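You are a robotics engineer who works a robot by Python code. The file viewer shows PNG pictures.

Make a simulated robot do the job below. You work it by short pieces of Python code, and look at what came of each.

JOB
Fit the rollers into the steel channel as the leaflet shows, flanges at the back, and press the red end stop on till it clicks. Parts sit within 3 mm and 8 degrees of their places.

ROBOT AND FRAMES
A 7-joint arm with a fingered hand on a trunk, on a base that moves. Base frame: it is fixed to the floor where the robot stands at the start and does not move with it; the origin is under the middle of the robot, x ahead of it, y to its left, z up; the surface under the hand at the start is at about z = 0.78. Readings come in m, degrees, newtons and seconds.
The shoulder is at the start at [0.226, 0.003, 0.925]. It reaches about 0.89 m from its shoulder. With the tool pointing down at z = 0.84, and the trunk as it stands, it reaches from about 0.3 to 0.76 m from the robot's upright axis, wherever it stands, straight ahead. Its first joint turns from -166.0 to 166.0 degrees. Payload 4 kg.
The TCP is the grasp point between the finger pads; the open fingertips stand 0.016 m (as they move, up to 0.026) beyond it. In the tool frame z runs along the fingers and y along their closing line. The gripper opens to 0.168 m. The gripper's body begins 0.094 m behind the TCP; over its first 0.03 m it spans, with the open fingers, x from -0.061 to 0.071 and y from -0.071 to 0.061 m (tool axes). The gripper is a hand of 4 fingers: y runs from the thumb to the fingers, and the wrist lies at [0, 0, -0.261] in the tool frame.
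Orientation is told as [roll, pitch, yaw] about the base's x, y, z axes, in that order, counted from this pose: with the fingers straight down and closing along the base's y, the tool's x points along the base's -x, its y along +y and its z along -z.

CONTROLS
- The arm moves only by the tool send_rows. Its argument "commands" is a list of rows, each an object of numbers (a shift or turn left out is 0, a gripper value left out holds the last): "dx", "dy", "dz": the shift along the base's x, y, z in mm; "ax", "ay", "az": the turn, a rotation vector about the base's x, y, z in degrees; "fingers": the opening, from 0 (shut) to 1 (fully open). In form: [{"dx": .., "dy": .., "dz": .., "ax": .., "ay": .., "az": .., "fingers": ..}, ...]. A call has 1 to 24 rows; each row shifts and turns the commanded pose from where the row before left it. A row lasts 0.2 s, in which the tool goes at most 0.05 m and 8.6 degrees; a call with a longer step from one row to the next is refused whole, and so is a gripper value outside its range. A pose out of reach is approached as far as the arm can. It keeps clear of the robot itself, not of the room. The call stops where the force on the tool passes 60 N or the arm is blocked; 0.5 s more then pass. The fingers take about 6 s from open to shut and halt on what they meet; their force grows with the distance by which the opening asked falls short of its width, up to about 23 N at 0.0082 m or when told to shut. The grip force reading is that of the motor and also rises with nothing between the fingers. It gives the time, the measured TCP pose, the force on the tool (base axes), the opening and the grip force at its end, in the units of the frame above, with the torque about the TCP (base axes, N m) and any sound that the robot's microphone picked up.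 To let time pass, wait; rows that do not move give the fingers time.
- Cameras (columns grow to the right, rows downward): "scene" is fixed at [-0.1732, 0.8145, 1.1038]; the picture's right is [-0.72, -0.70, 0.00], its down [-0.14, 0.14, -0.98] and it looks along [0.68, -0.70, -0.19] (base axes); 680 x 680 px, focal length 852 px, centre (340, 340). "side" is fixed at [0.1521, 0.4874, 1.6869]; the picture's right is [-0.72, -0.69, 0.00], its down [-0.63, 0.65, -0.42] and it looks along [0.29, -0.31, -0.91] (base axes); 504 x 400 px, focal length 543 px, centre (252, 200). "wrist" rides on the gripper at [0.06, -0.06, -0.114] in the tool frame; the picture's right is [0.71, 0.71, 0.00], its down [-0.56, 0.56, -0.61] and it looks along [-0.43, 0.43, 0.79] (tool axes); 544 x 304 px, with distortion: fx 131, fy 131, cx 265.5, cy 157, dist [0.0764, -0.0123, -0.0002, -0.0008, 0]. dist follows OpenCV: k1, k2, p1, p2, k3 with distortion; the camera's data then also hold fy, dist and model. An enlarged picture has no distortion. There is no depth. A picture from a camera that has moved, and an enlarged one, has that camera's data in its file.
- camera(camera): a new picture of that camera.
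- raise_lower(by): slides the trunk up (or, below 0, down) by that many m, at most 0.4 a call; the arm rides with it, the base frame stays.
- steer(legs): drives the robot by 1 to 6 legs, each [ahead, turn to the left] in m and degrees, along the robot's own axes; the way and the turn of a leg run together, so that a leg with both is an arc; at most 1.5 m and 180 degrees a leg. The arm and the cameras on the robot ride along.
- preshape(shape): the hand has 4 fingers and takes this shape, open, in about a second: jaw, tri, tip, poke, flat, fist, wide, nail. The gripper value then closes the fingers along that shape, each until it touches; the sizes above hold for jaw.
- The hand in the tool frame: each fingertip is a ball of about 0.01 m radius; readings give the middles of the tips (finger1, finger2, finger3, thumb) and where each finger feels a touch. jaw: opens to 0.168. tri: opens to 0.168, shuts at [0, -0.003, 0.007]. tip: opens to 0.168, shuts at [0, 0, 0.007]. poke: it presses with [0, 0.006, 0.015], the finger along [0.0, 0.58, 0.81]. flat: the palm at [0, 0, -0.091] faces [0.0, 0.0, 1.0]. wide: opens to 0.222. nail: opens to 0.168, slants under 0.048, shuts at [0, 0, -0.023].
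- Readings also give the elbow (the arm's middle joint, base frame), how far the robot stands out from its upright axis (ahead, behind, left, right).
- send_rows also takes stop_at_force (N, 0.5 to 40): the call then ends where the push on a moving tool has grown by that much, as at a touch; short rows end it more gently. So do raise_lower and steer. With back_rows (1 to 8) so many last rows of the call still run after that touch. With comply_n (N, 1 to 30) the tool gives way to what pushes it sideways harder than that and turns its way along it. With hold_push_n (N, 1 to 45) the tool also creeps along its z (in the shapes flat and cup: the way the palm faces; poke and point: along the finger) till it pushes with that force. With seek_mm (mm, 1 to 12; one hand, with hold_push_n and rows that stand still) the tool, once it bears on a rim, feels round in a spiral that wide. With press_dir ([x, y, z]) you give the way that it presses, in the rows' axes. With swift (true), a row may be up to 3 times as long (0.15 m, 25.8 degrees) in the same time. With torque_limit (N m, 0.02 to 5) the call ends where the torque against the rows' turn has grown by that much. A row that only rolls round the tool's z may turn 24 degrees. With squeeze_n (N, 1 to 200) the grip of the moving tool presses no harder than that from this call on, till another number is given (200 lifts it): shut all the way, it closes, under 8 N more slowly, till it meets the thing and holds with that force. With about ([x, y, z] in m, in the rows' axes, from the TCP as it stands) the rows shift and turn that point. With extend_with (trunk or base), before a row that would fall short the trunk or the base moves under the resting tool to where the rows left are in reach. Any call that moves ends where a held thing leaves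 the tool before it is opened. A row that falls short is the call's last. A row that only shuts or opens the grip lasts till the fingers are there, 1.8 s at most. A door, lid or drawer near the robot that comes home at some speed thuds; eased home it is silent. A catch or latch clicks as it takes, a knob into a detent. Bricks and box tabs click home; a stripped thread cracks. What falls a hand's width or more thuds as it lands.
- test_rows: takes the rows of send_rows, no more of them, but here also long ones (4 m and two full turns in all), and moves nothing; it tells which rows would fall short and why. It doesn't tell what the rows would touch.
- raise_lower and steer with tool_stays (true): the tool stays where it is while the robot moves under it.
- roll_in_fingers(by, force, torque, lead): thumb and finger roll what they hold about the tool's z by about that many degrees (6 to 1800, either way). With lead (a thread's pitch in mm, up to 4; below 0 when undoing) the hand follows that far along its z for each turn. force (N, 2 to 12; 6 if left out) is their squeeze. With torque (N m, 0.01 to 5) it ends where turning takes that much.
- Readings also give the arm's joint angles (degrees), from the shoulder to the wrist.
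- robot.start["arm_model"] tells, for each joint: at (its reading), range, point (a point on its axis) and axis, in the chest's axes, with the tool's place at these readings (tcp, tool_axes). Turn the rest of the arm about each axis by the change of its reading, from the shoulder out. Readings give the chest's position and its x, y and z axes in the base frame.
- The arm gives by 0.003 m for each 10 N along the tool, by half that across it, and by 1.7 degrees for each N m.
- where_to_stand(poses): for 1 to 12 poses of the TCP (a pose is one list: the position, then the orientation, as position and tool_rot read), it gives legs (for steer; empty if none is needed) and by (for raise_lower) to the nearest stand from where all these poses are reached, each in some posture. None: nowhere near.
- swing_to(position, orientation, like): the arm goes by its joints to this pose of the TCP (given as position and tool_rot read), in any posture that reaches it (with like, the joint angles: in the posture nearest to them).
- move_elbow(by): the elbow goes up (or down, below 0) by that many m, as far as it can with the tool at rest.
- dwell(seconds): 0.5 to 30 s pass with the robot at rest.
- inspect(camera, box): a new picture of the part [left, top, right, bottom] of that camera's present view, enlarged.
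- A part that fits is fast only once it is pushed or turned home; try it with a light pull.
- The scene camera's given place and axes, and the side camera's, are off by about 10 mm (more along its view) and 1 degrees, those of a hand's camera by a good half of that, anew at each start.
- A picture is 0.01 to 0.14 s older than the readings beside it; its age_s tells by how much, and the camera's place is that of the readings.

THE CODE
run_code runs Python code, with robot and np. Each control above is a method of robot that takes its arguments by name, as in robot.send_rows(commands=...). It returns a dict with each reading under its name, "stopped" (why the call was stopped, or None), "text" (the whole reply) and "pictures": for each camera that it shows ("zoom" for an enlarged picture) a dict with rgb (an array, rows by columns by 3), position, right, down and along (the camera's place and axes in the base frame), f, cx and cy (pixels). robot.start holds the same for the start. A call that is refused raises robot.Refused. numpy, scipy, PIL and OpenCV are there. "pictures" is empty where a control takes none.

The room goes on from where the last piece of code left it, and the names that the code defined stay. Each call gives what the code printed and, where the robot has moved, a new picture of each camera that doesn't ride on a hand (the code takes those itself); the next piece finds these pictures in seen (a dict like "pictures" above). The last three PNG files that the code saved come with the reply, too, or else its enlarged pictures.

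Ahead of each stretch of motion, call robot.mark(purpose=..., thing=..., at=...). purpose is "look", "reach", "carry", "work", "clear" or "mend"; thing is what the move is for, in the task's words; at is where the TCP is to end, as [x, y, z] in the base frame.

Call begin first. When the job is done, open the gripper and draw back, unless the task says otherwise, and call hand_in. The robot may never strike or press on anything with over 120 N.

Request:
begin()

```text
The code runs in /workdir/runs/start0.
time: 0.0
position: [0.2946, 0.2736, 1.0769]
tool_rot: [0.0, -0.1, 0.0]
contact_force: [0.0, -0.3, 0.2]
moment: [-0.02, 0.0, 0.04]
opening: 0.1677
grasp_force: 0.0
shape: jaw
fingertips: [[0.0925, 0.0, 0.0067], [-0.0001, 0.0924, 0.0068], [-0.0926, 0.0007, 0.0072], [0.0, -0.0929, 0.0068]]
joint angles: [-0.9, -74.7, -8.1, 91.6, -0.8, 96.4, -13.6]
elbow: [0.225, 0.0033, 1.2693]
trunk travel left (down, up): [-0.489, 0.101]
robot x, y, heading: [-0.0022, -0.0013, 0.1]
stands out: [0.4, 0.255, 0.378, 0.267]
chest position: [-0.0002, -0.0015, 1.0043]
chest axes: [[1.0, 0.0, 0.0], [0.0, 1.0, -0.0001], [0.0, 0.0001, 1.0]]
at 0 s; pictures: scene, side
```

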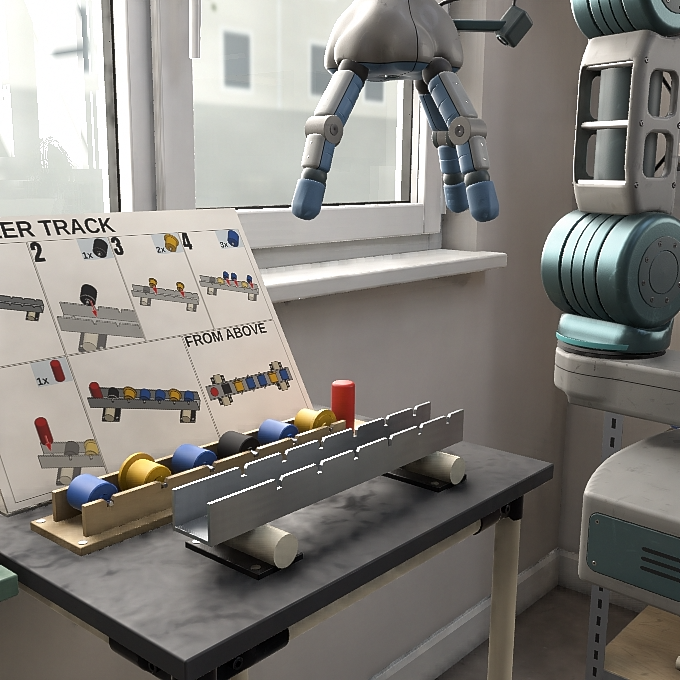

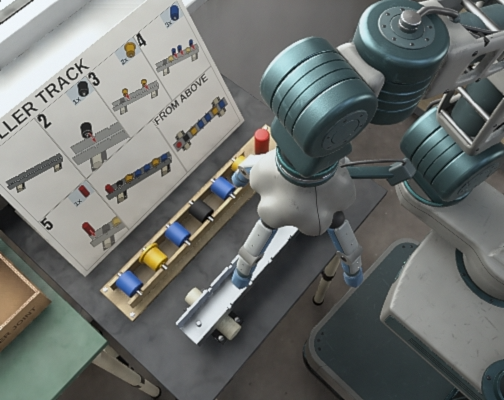

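```python
from PIL import Image
import cv2
print(robot.start.keys())
def save(p,name):
    Image.fromarray(np.asarray(p['rgb']).astype(np.uint8)).save(name)
def zoom(cam,box,name):
    r=robot.inspect(camera=cam,box=box)
    p=r['pictures']['zoom']; save(p,name); return p
z1=zoom('scene',[0,200,320,520],'z1.png')
z2=zoom('side',[0,0,260,280],'z2.png')
z3=zoom('scene',[180,310,310,440],'z3.png')
print({k:(v if k!='rgb' else v.shape) for k,v in z1.items()})
print(robot.start['arm_model'])
```

```text
dict_keys(['stopped', 'text', 'time', 'position', 'tool_rot', 'contact_force', 'moment', 'opening', 'grasp_force', 'shape', 'fingertips', 'joint angles', 'elbow', 'trunk travel left (down, up)', 'robot x, y, heading', 'stands out', 'chest position', 'chest axes', 'pictures', 'arm_model'])
{'position': array([-0.1732,  0.8145,  1.1038]), 'right': array([-0.7166, -0.6975,  0.    ]), 'down': array([-0.1353,  0.139 , -0.981 ]), 'along': array([ 0.6843, -0.703 , -0.194 ]), 'f': 1809.9, 'cx': 722.5, 'cy': 297.5, 'age_s': 0.019, 'rgb': (680, 680, 3)}
{'at': [-0.87, -74.75, -8.07, 91.62, -0.76, 96.44, -13.62], 'range': [[-164.0, 164.0], [-135.0, 135.0], [-84.0, 118.0], [2.0, 147.0], [-84.0, 84.0], [-115.0, 115.0], [-172.0, 172.0]], 'point': [[0.06, -0.0001, -0.1597], [0.226, 0.0024, -0.0797], [0.226, 0.0024, 0.0001], [0.2257, 0.0012, 0.2648], [0.2769, 0.2009, 0.3243], [0.2944, 0.2732, 0.3327], [0.2945, 0.2732, 0.2627]], 'axis': [[0.0, 0.0001, -1.0], [0.0, 0.0001, -1.0], [-0.9687, 0.2484, 0.0], [-0.9687, 0.2484, 0.0], [0.0279, 0.1089, -0.9937], [-0.9719, 0.2356, -0.0015], [0.0015, -0.0001, -1.0]], 'slides': [False, False, False, False, False, False, False], 'tcp': [0.2948, 0.2732, 0.0719], 'tool_axes': [[-1.0, 0.0, -0.0015], [0.0, 1.0, -0.0001], [0.0015, -0.0001, -1.0]]}
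at 0 s; pictures: z1.png, z2.png, z3.png
```

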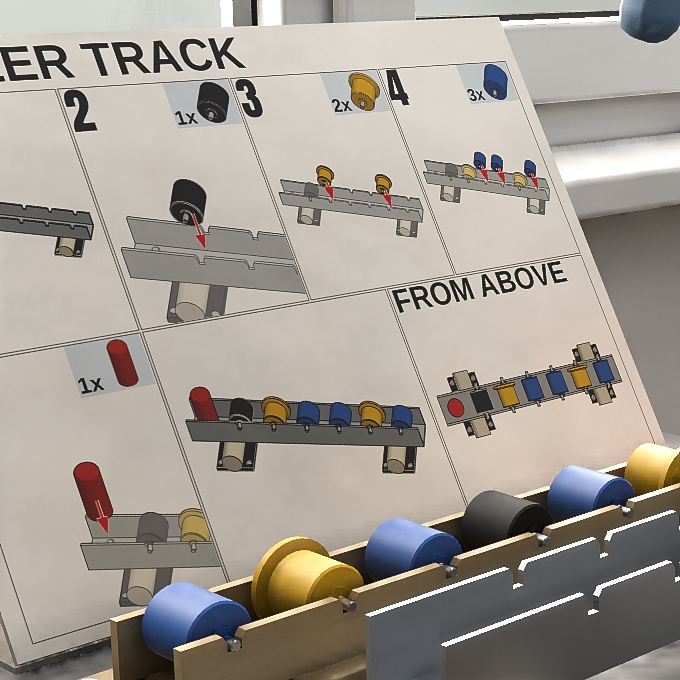

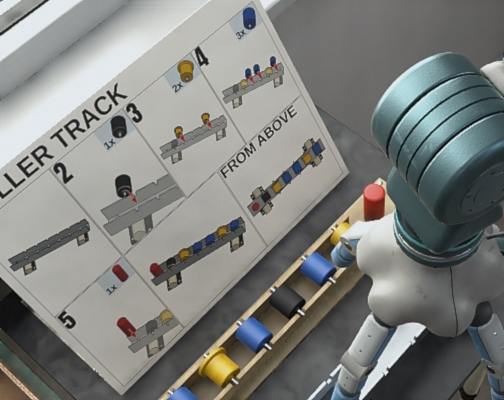

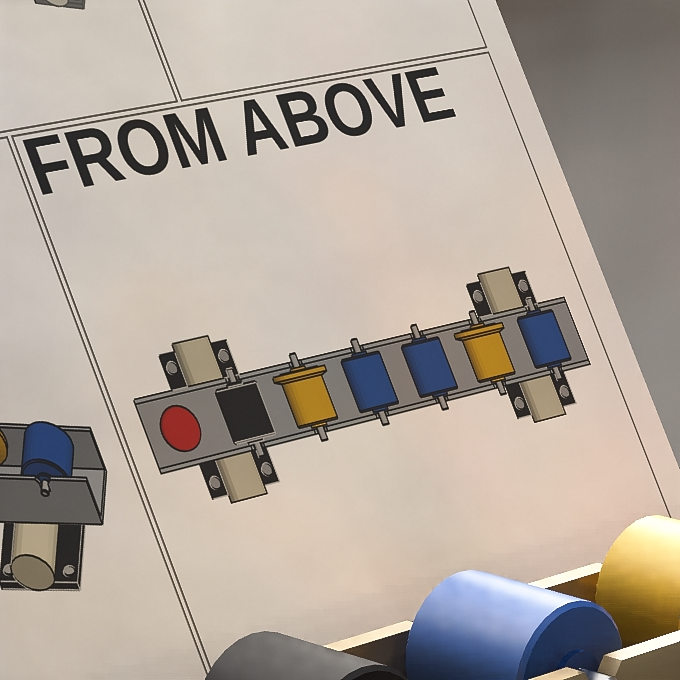

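```python
z1=zoom('scene',[20,400,240,620],'z1.png')
z2=zoom('scene',[270,340,490,560],'z2.png')
z3=zoom('side',[80,170,310,352],'z3.png')
```

```text
at 0 s; pictures: z1.png, z2.png, z3.png
```

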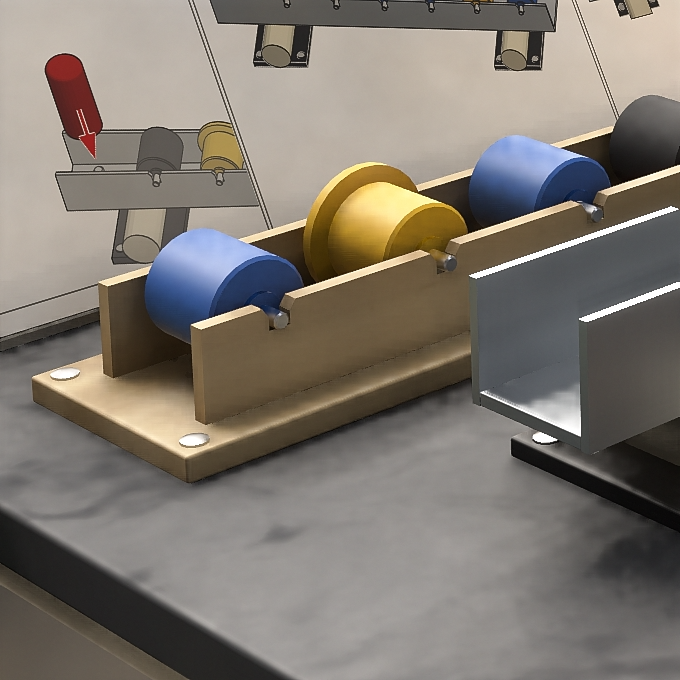

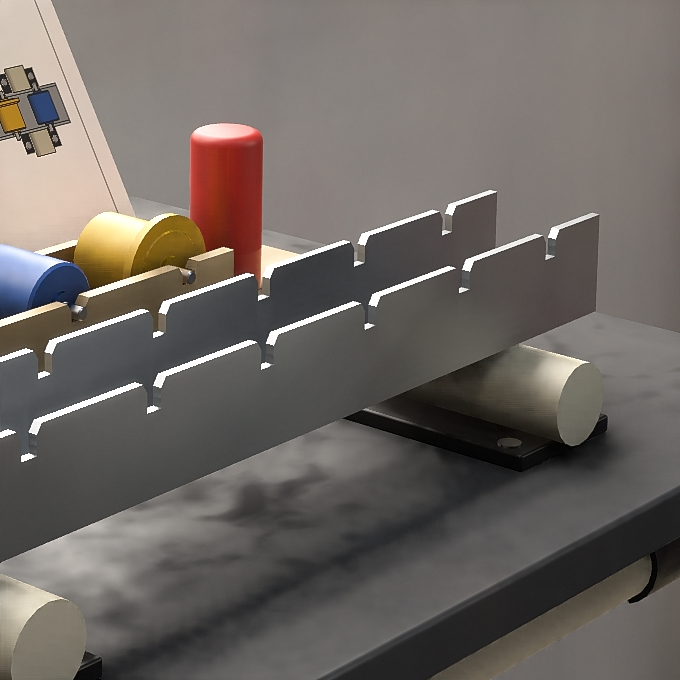

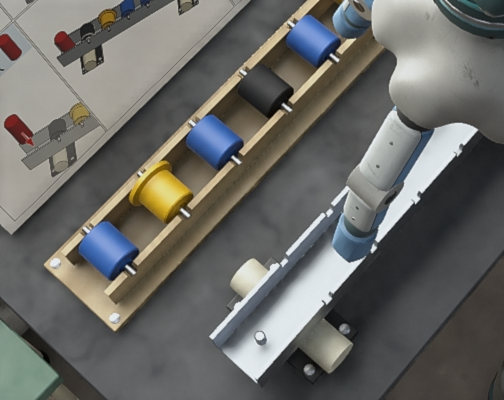

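```python
w=robot.camera(camera='wrist')['pictures']['wrist']
print({k:(v if k!='rgb' else v.shape) for k,v in w.items()})
Image.fromarray(w['rgb']).resize((1088,608),Image.LANCZOS).save('w.png')
z4=zoom('scene',[20,230,160,370],'z4.png')
z5=zoom('scene',[0,340,150,490],'z5.png')
```

```text
{'position': array([0.2336, 0.2119, 1.1903]), 'right': array([-7.067e-01,  7.075e-01, -7.000e-04]), 'down': array([0.5577, 0.5576, 0.6149]), 'along': array([ 0.4355,  0.4341, -0.7886]), 'f': 131.0, 'cx': 265.5, 'cy': 157.0, 'fy': 131.0, 'dist': array([ 0.0764, -0.0123, -0.0002, -0.0008,  0.    ]), 'model': 'radial', 'age_s': 0.029, 'rgb': (304, 544, 3)}
at 0 s; pictures: w.png, z4.png, z5.png
```

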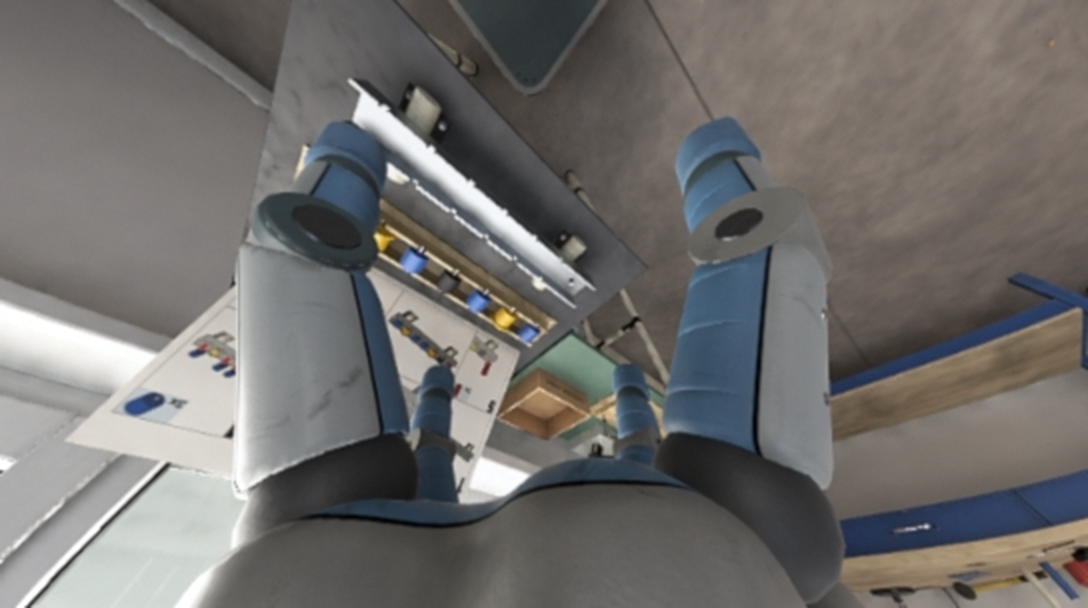

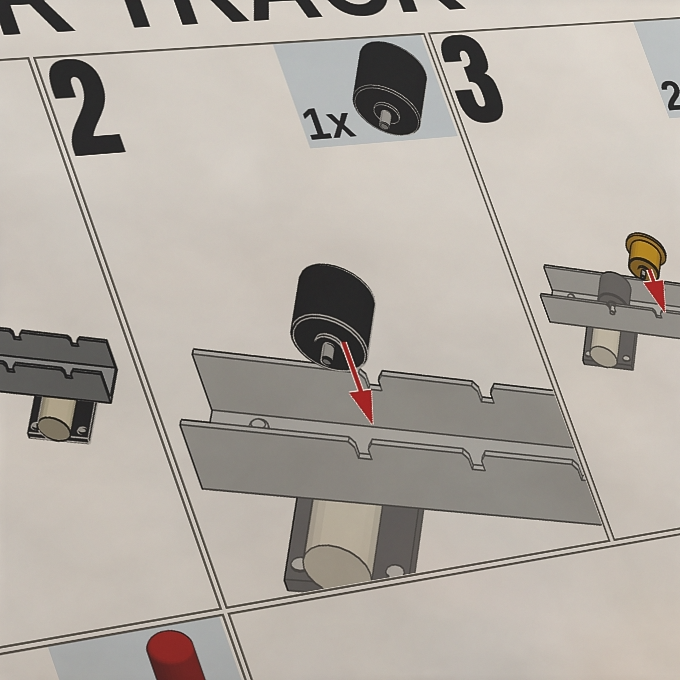

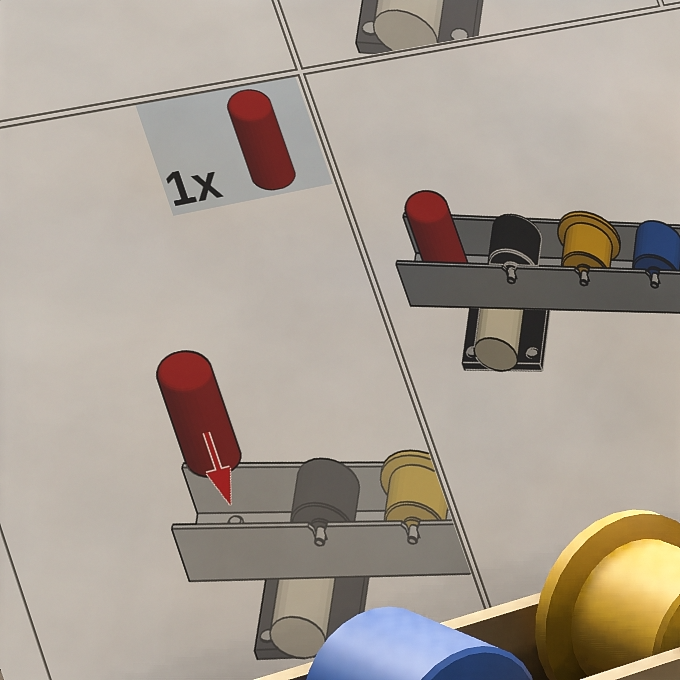

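```python
from PIL import ImageDraw
P0=robot.start['pictures']
print(P0.keys())
for k,p in P0.items(): print(k,{a:(b if a!='rgb' else b.shape) for a,b in p.items()})
BASE={'scene':dict(f=852.,cx=340.,cy=340.),'side':dict(f=543.,cx=252.,cy=200.)}
for k in ('scene','side'):
    BASE[k]=dict(f=P0[k]['f'],cx=P0[k]['cx'],cy=P0[k]['cy'])
def grid(p,name,step=50,scale=1):
    im=Image.fromarray(p['rgb']).convert('RGB')
    if scale!=1: im=im.resize((im.width*scale,im.height*scale),Image.BICUBIC)
    im.save(name)
Z={}
def zz(key,cam,box,scale=1):
    p=robot.inspect(camera=cam,box=box)['pictures']['zoom']; p['cam']=cam; p['scale']=scale; Z[key]=p
    grid(p,key+'.png',scale=scale); print(key,p['f'],p['cx'],p['cy'],p['rgb'].shape); return p
zz('a1','scene',[160,450,274,564])
zz('a2','scene',[260,400,374,514])
zz('a3','scene',[360,385,474,499]);
```

```text
dict_keys(['scene', 'wrist', 'side'])
scene {'position': array([-0.1732,  0.8145,  1.1038]), 'right': array([-0.7166, -0.6975,  0.    ]), 'down': array([-0.1353,  0.139 , -0.981 ]), 'along': array([ 0.6843, -0.703 , -0.194 ]), 'f': 851.7, 'cx': 340.0, 'cy': 340.0, 'age_s': 0.019, 'rgb': (680, 680, 3)}
wrist {'position': array([0.2336, 0.2119, 1.1903]), 'right': array([-7.067e-01,  7.075e-01, -7.000e-04]), 'down': array([0.5577, 0.5576, 0.6149]), 'along': array([ 0.4355,  0.4341, -0.7886]), 'f': 131.0, 'cx': 265.5, 'cy': 157.0, 'fy': 131.0, 'dist': array([ 0.0764, -0.0123, -0.0002, -0.0008,  0.    ]), 'model': 'radial', 'age_s': 0.029, 'rgb': (304, 544, 3)}
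side {'position': array([0.1521, 0.4874, 1.6869]), 'right': array([-0.722 , -0.6919,  0.    ]), 'down': array([-0.6271,  0.6544, -0.4225]), 'along': array([ 0.2924, -0.3051, -0.9063]), 'f': 542.6, 'cx': 252.0, 'cy': 200.0, 'age_s': 0.022, 'rgb': (400, 504, 3)}
a1 5080.4 1073.7 -656.1 (680, 680, 3)
a2 5080.4 477.2 -357.9 (680, 680, 3)
a3 5080.4 -119.3 -268.4 (680, 680, 3)
at 0 s; pictures: a1.png, a2.png, a3.png
```

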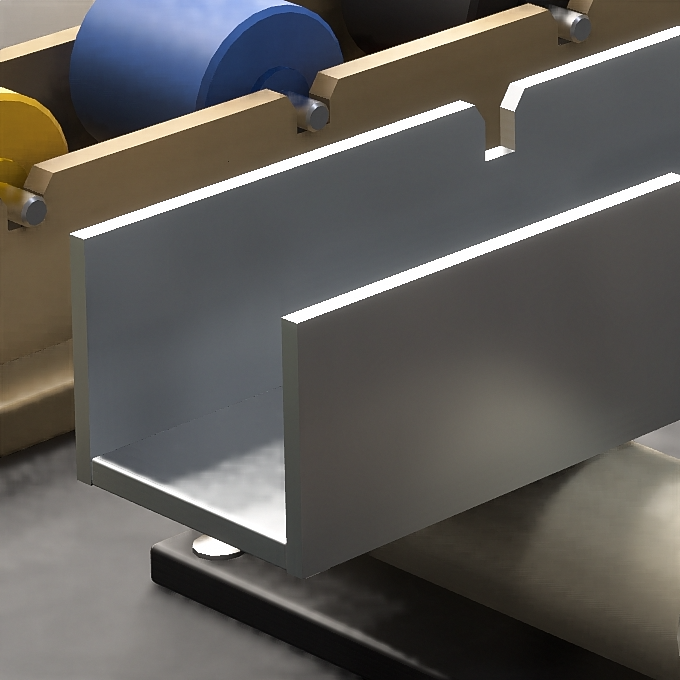

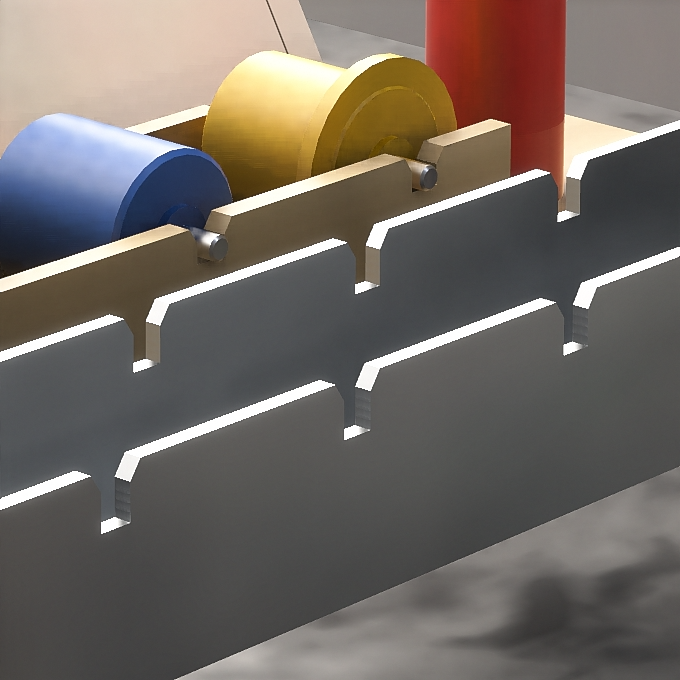

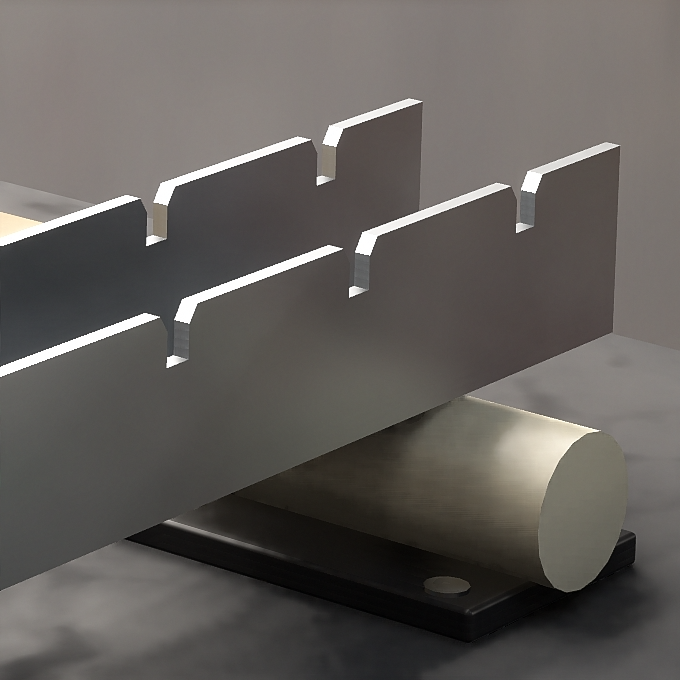

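```python
zz('b1','side',[165,275,260,350],2)
zz('b2','side',[90,240,197,325],2)
zz('b3','side',[160,170,267,255],2);
```

```text
b1 2878.8 461.6 -396.8 (400, 504, 3)
b2 2553.5 762.6 -188.2 (400, 504, 3)
b3 2553.5 433.2 141.2 (400, 504, 3)
at 0 s; pictures: b1.png, b2.png, b3.png
```

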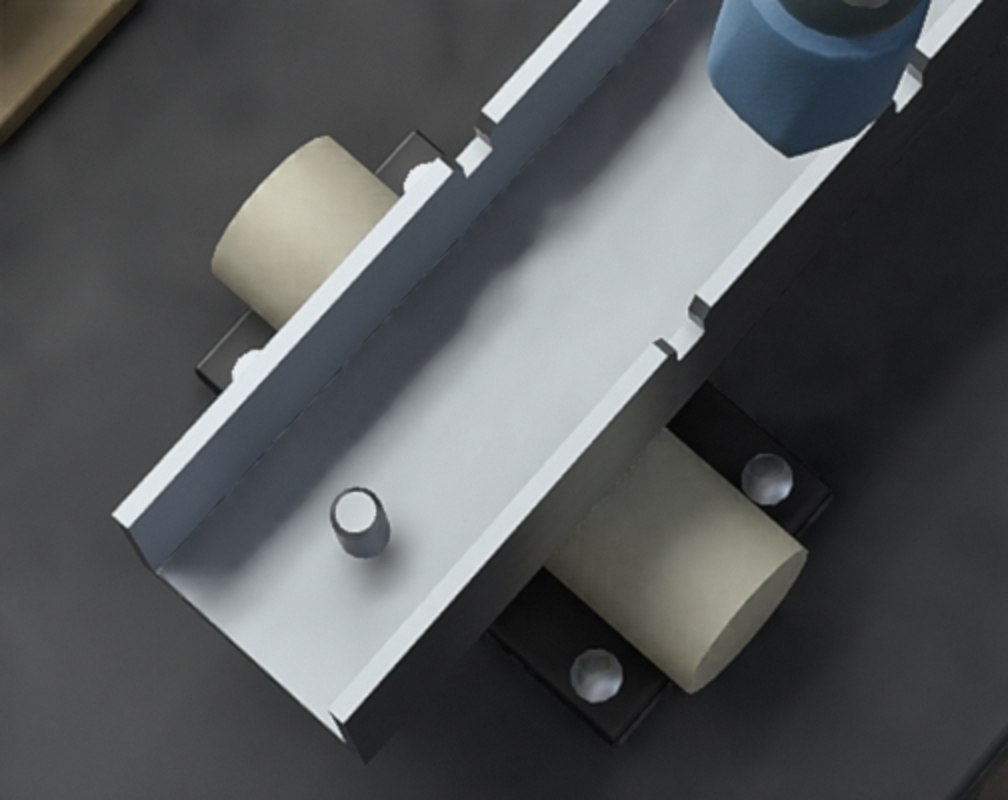

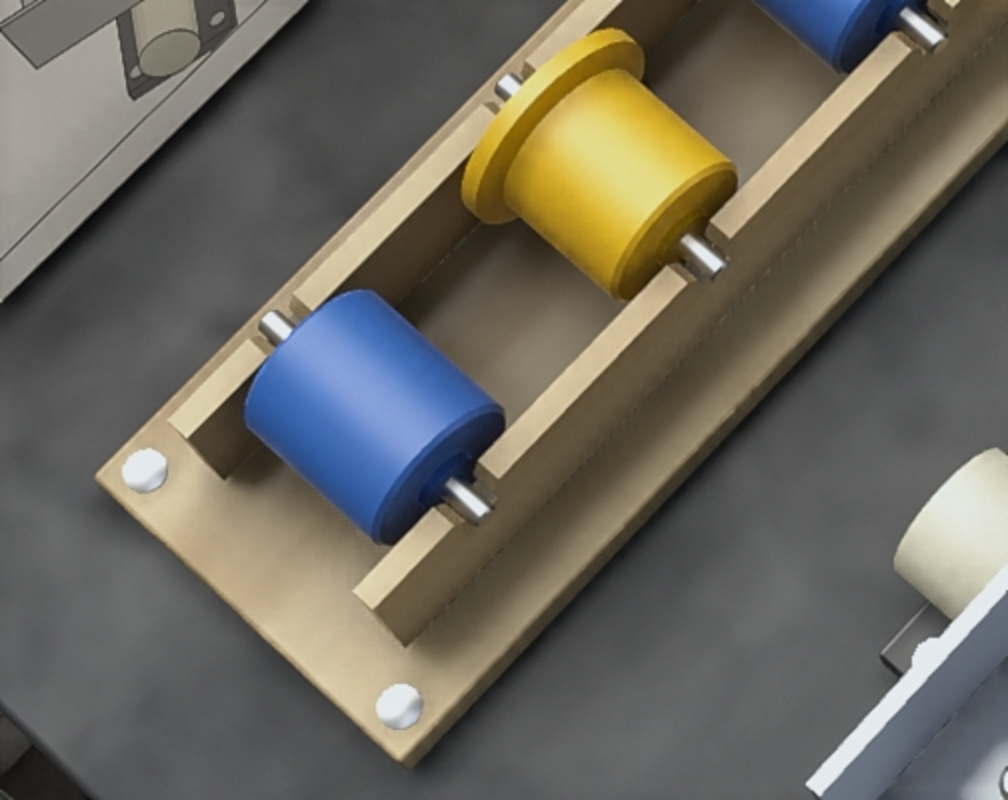

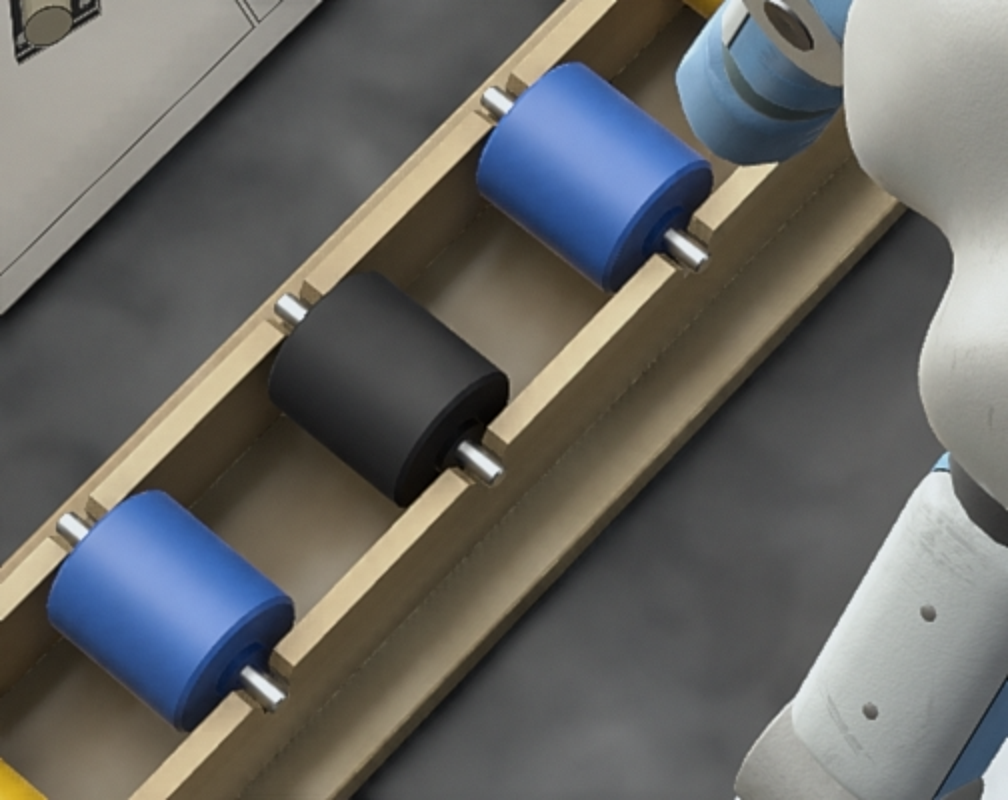

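```python
zz('b4','side',[205,115,312,200],2)
zz('b5','side',[225,205,332,290],2)
zz('w1','wrist',[140,20,340,190],2);
```

```text
b4 2553.5 221.4 400.0 (400, 504, 3)
b5 2553.5 127.3 -23.5 (400, 504, 3)
w1 249.3 315.4 244.8 (307, 544, 3)
at 0 s; pictures: b4.png, b5.png, w1.png
```

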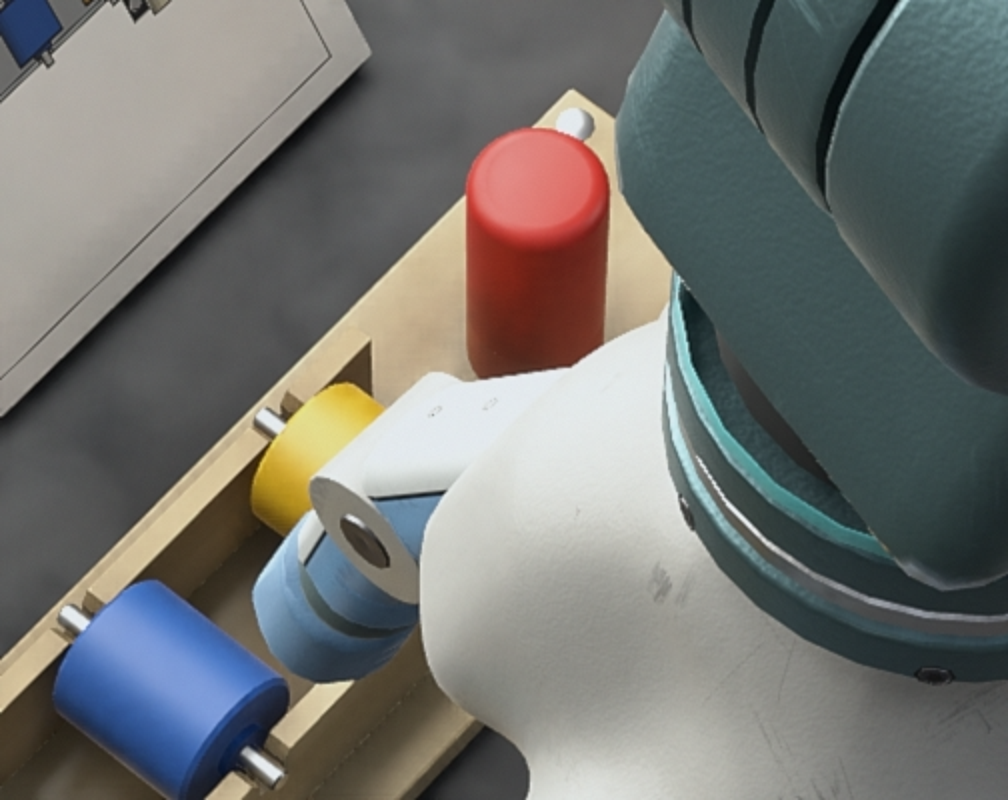

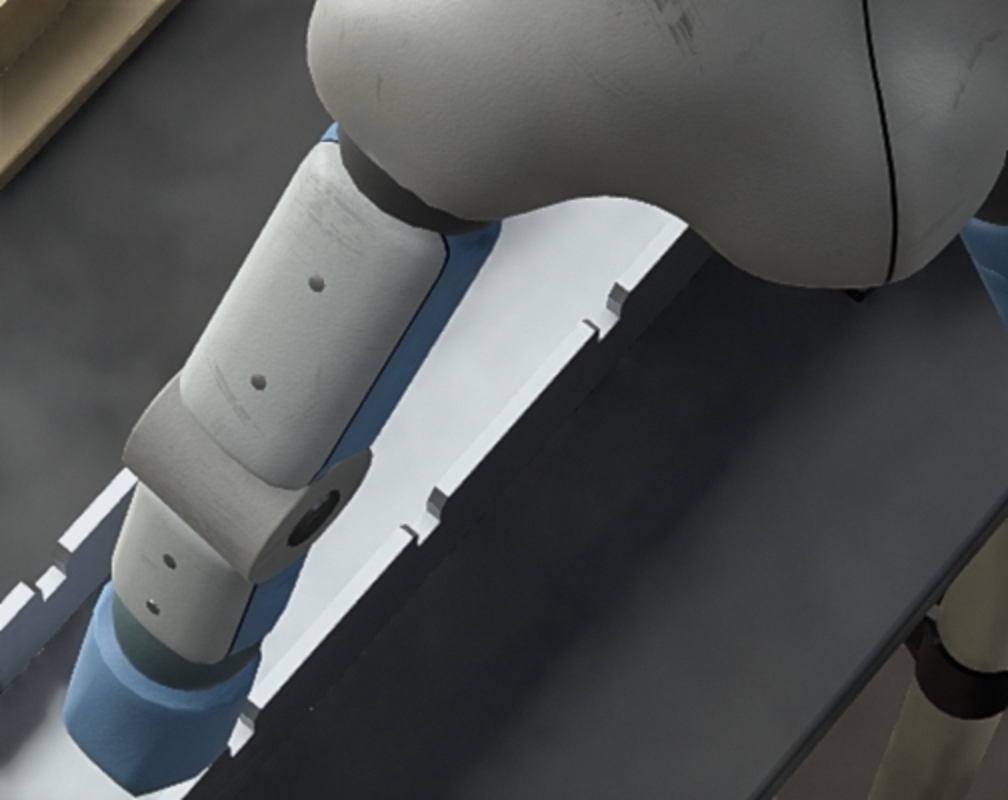

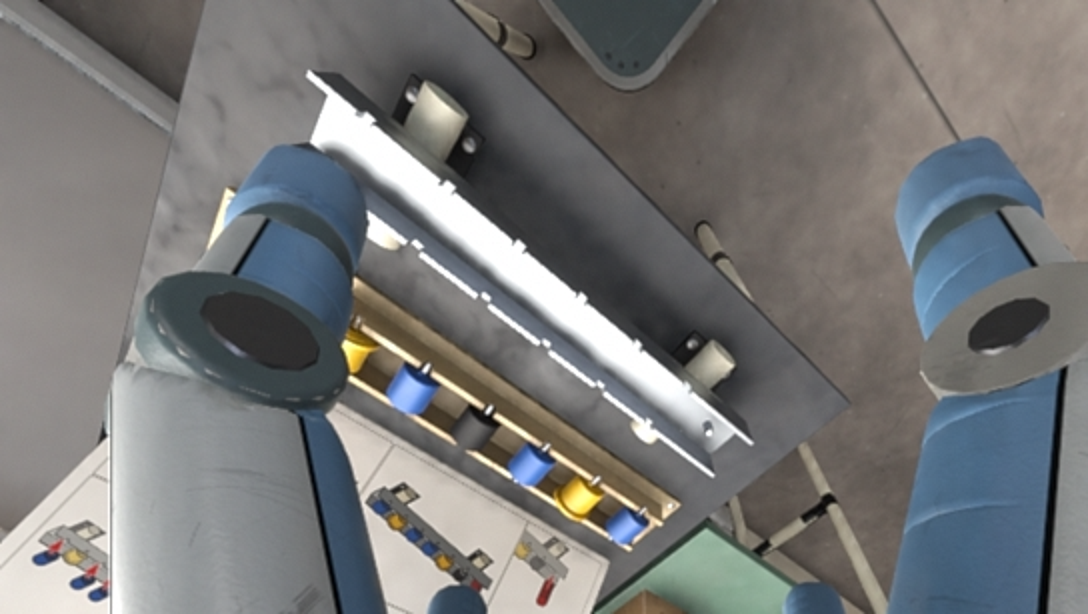

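```python
zz('a4','scene',[25,450,139,564])
zz('a5','scene',[280,100,510,330],2)
zz('a6','scene',[290,360,404,474]);
```

```text
a4 5080.4 1878.9 -656.1 (680, 680, 3)
a5 2518.1 177.4 709.6 (680, 680, 3)
a6 5080.4 298.2 -119.3 (680, 680, 3)
at 0 s; pictures: a4.png, a5.png, a6.png
```

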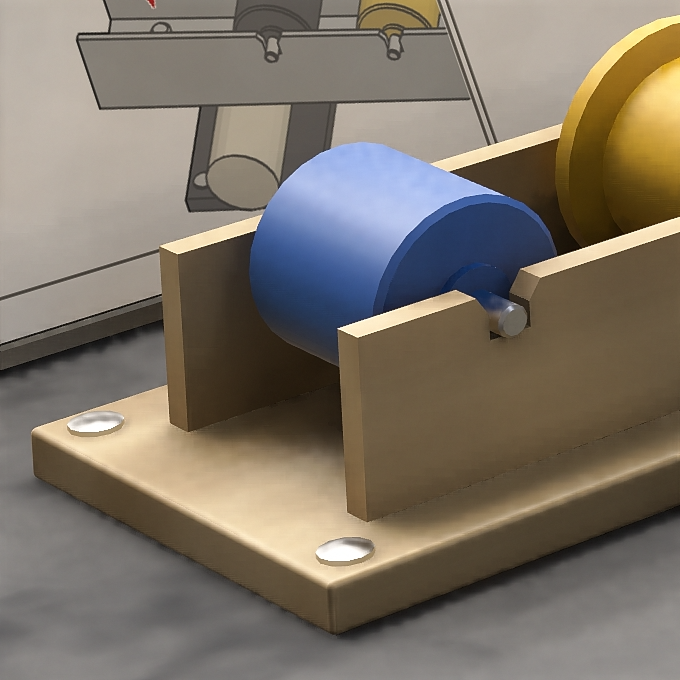

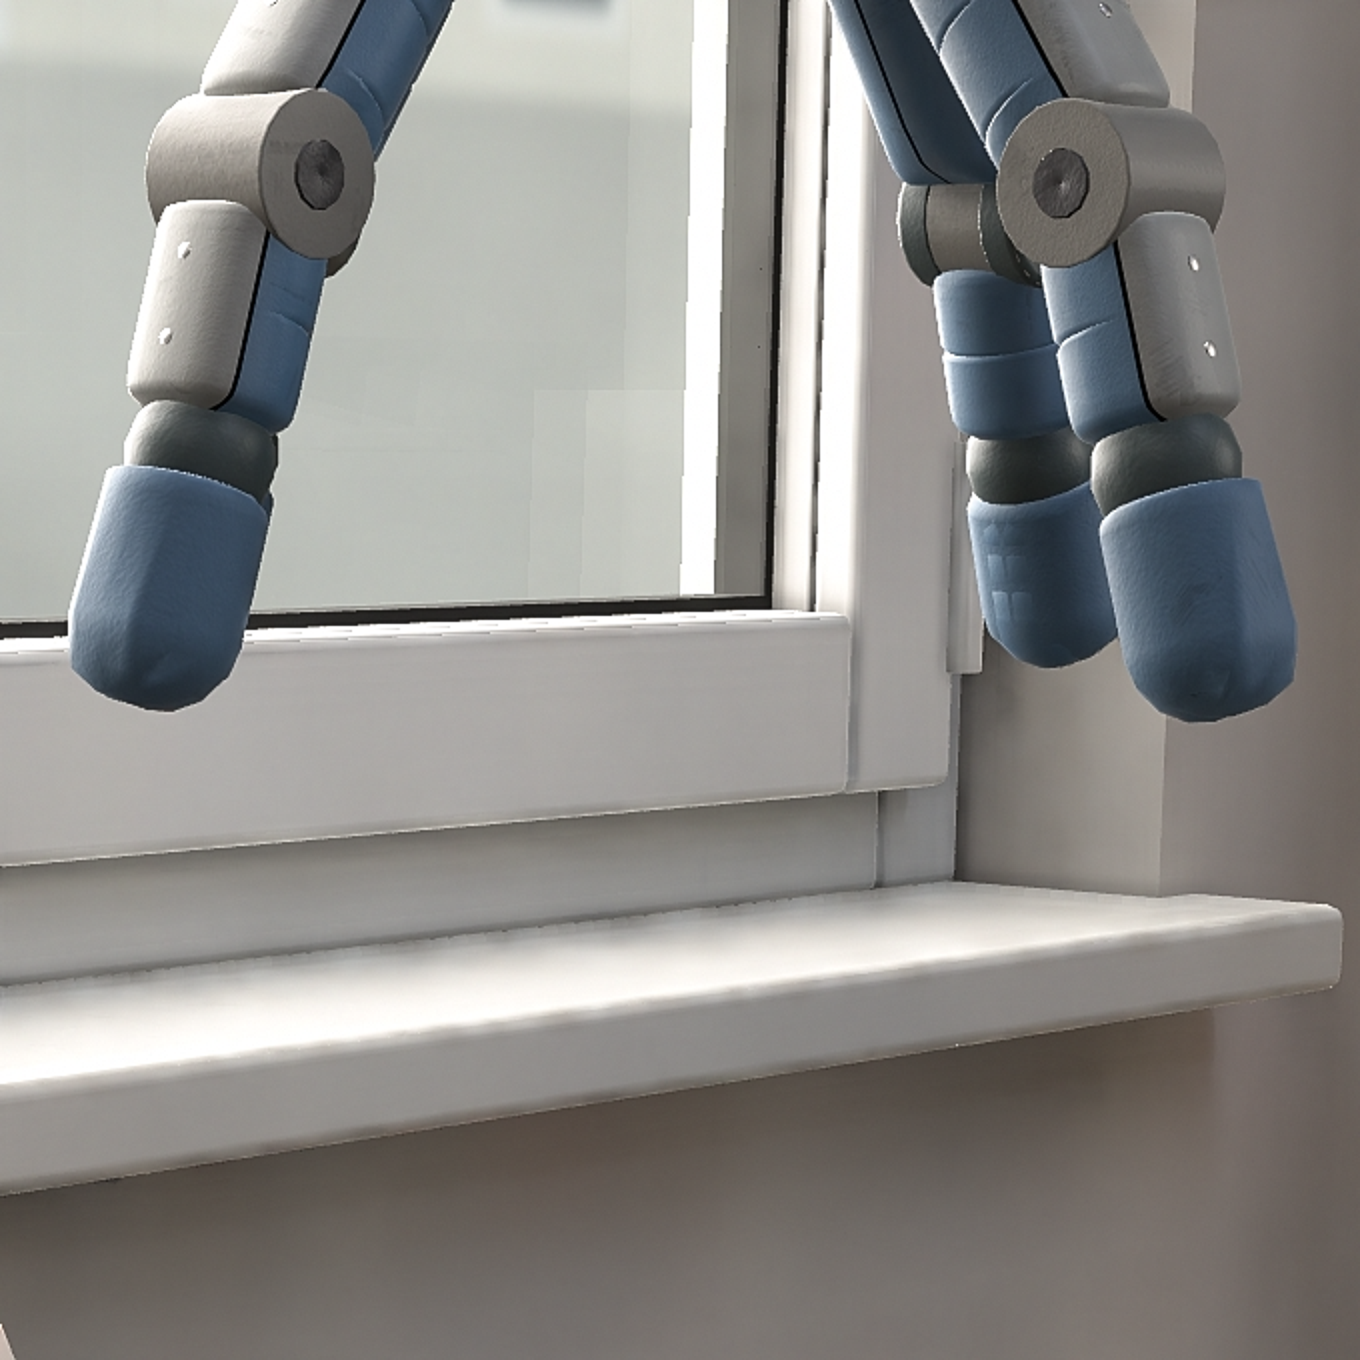

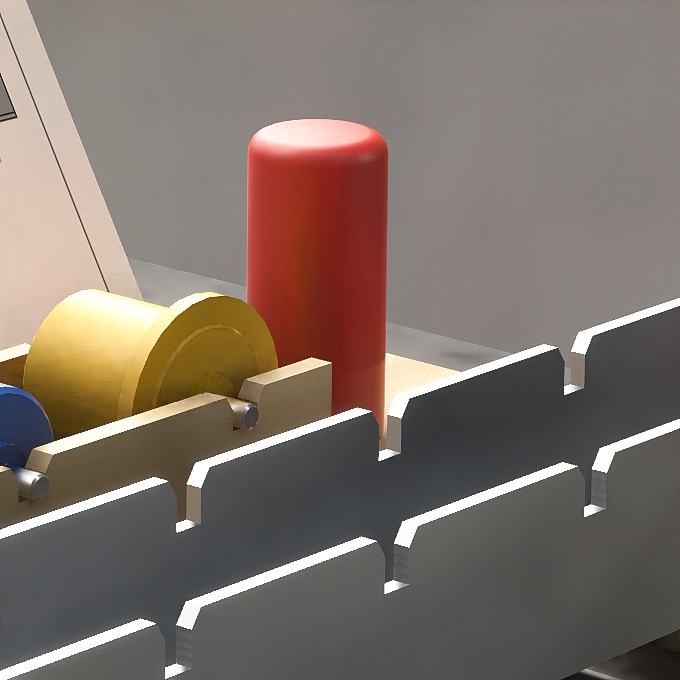

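```python
zz('w2','wrist',[215,115,306,180],2)
zz('w3','wrist',[160,30,251,95],2)
zz('w4','wrist',[180,85,271,150],2);
```

```text
w2 622.6 294.9 198.1 (307, 544, 3)
w3 656.0 556.7 601.7 (307, 544, 3)
w4 631.8 458.9 339.7 (307, 544, 3)
at 0 s; pictures: w2.png, w3.png, w4.png
```

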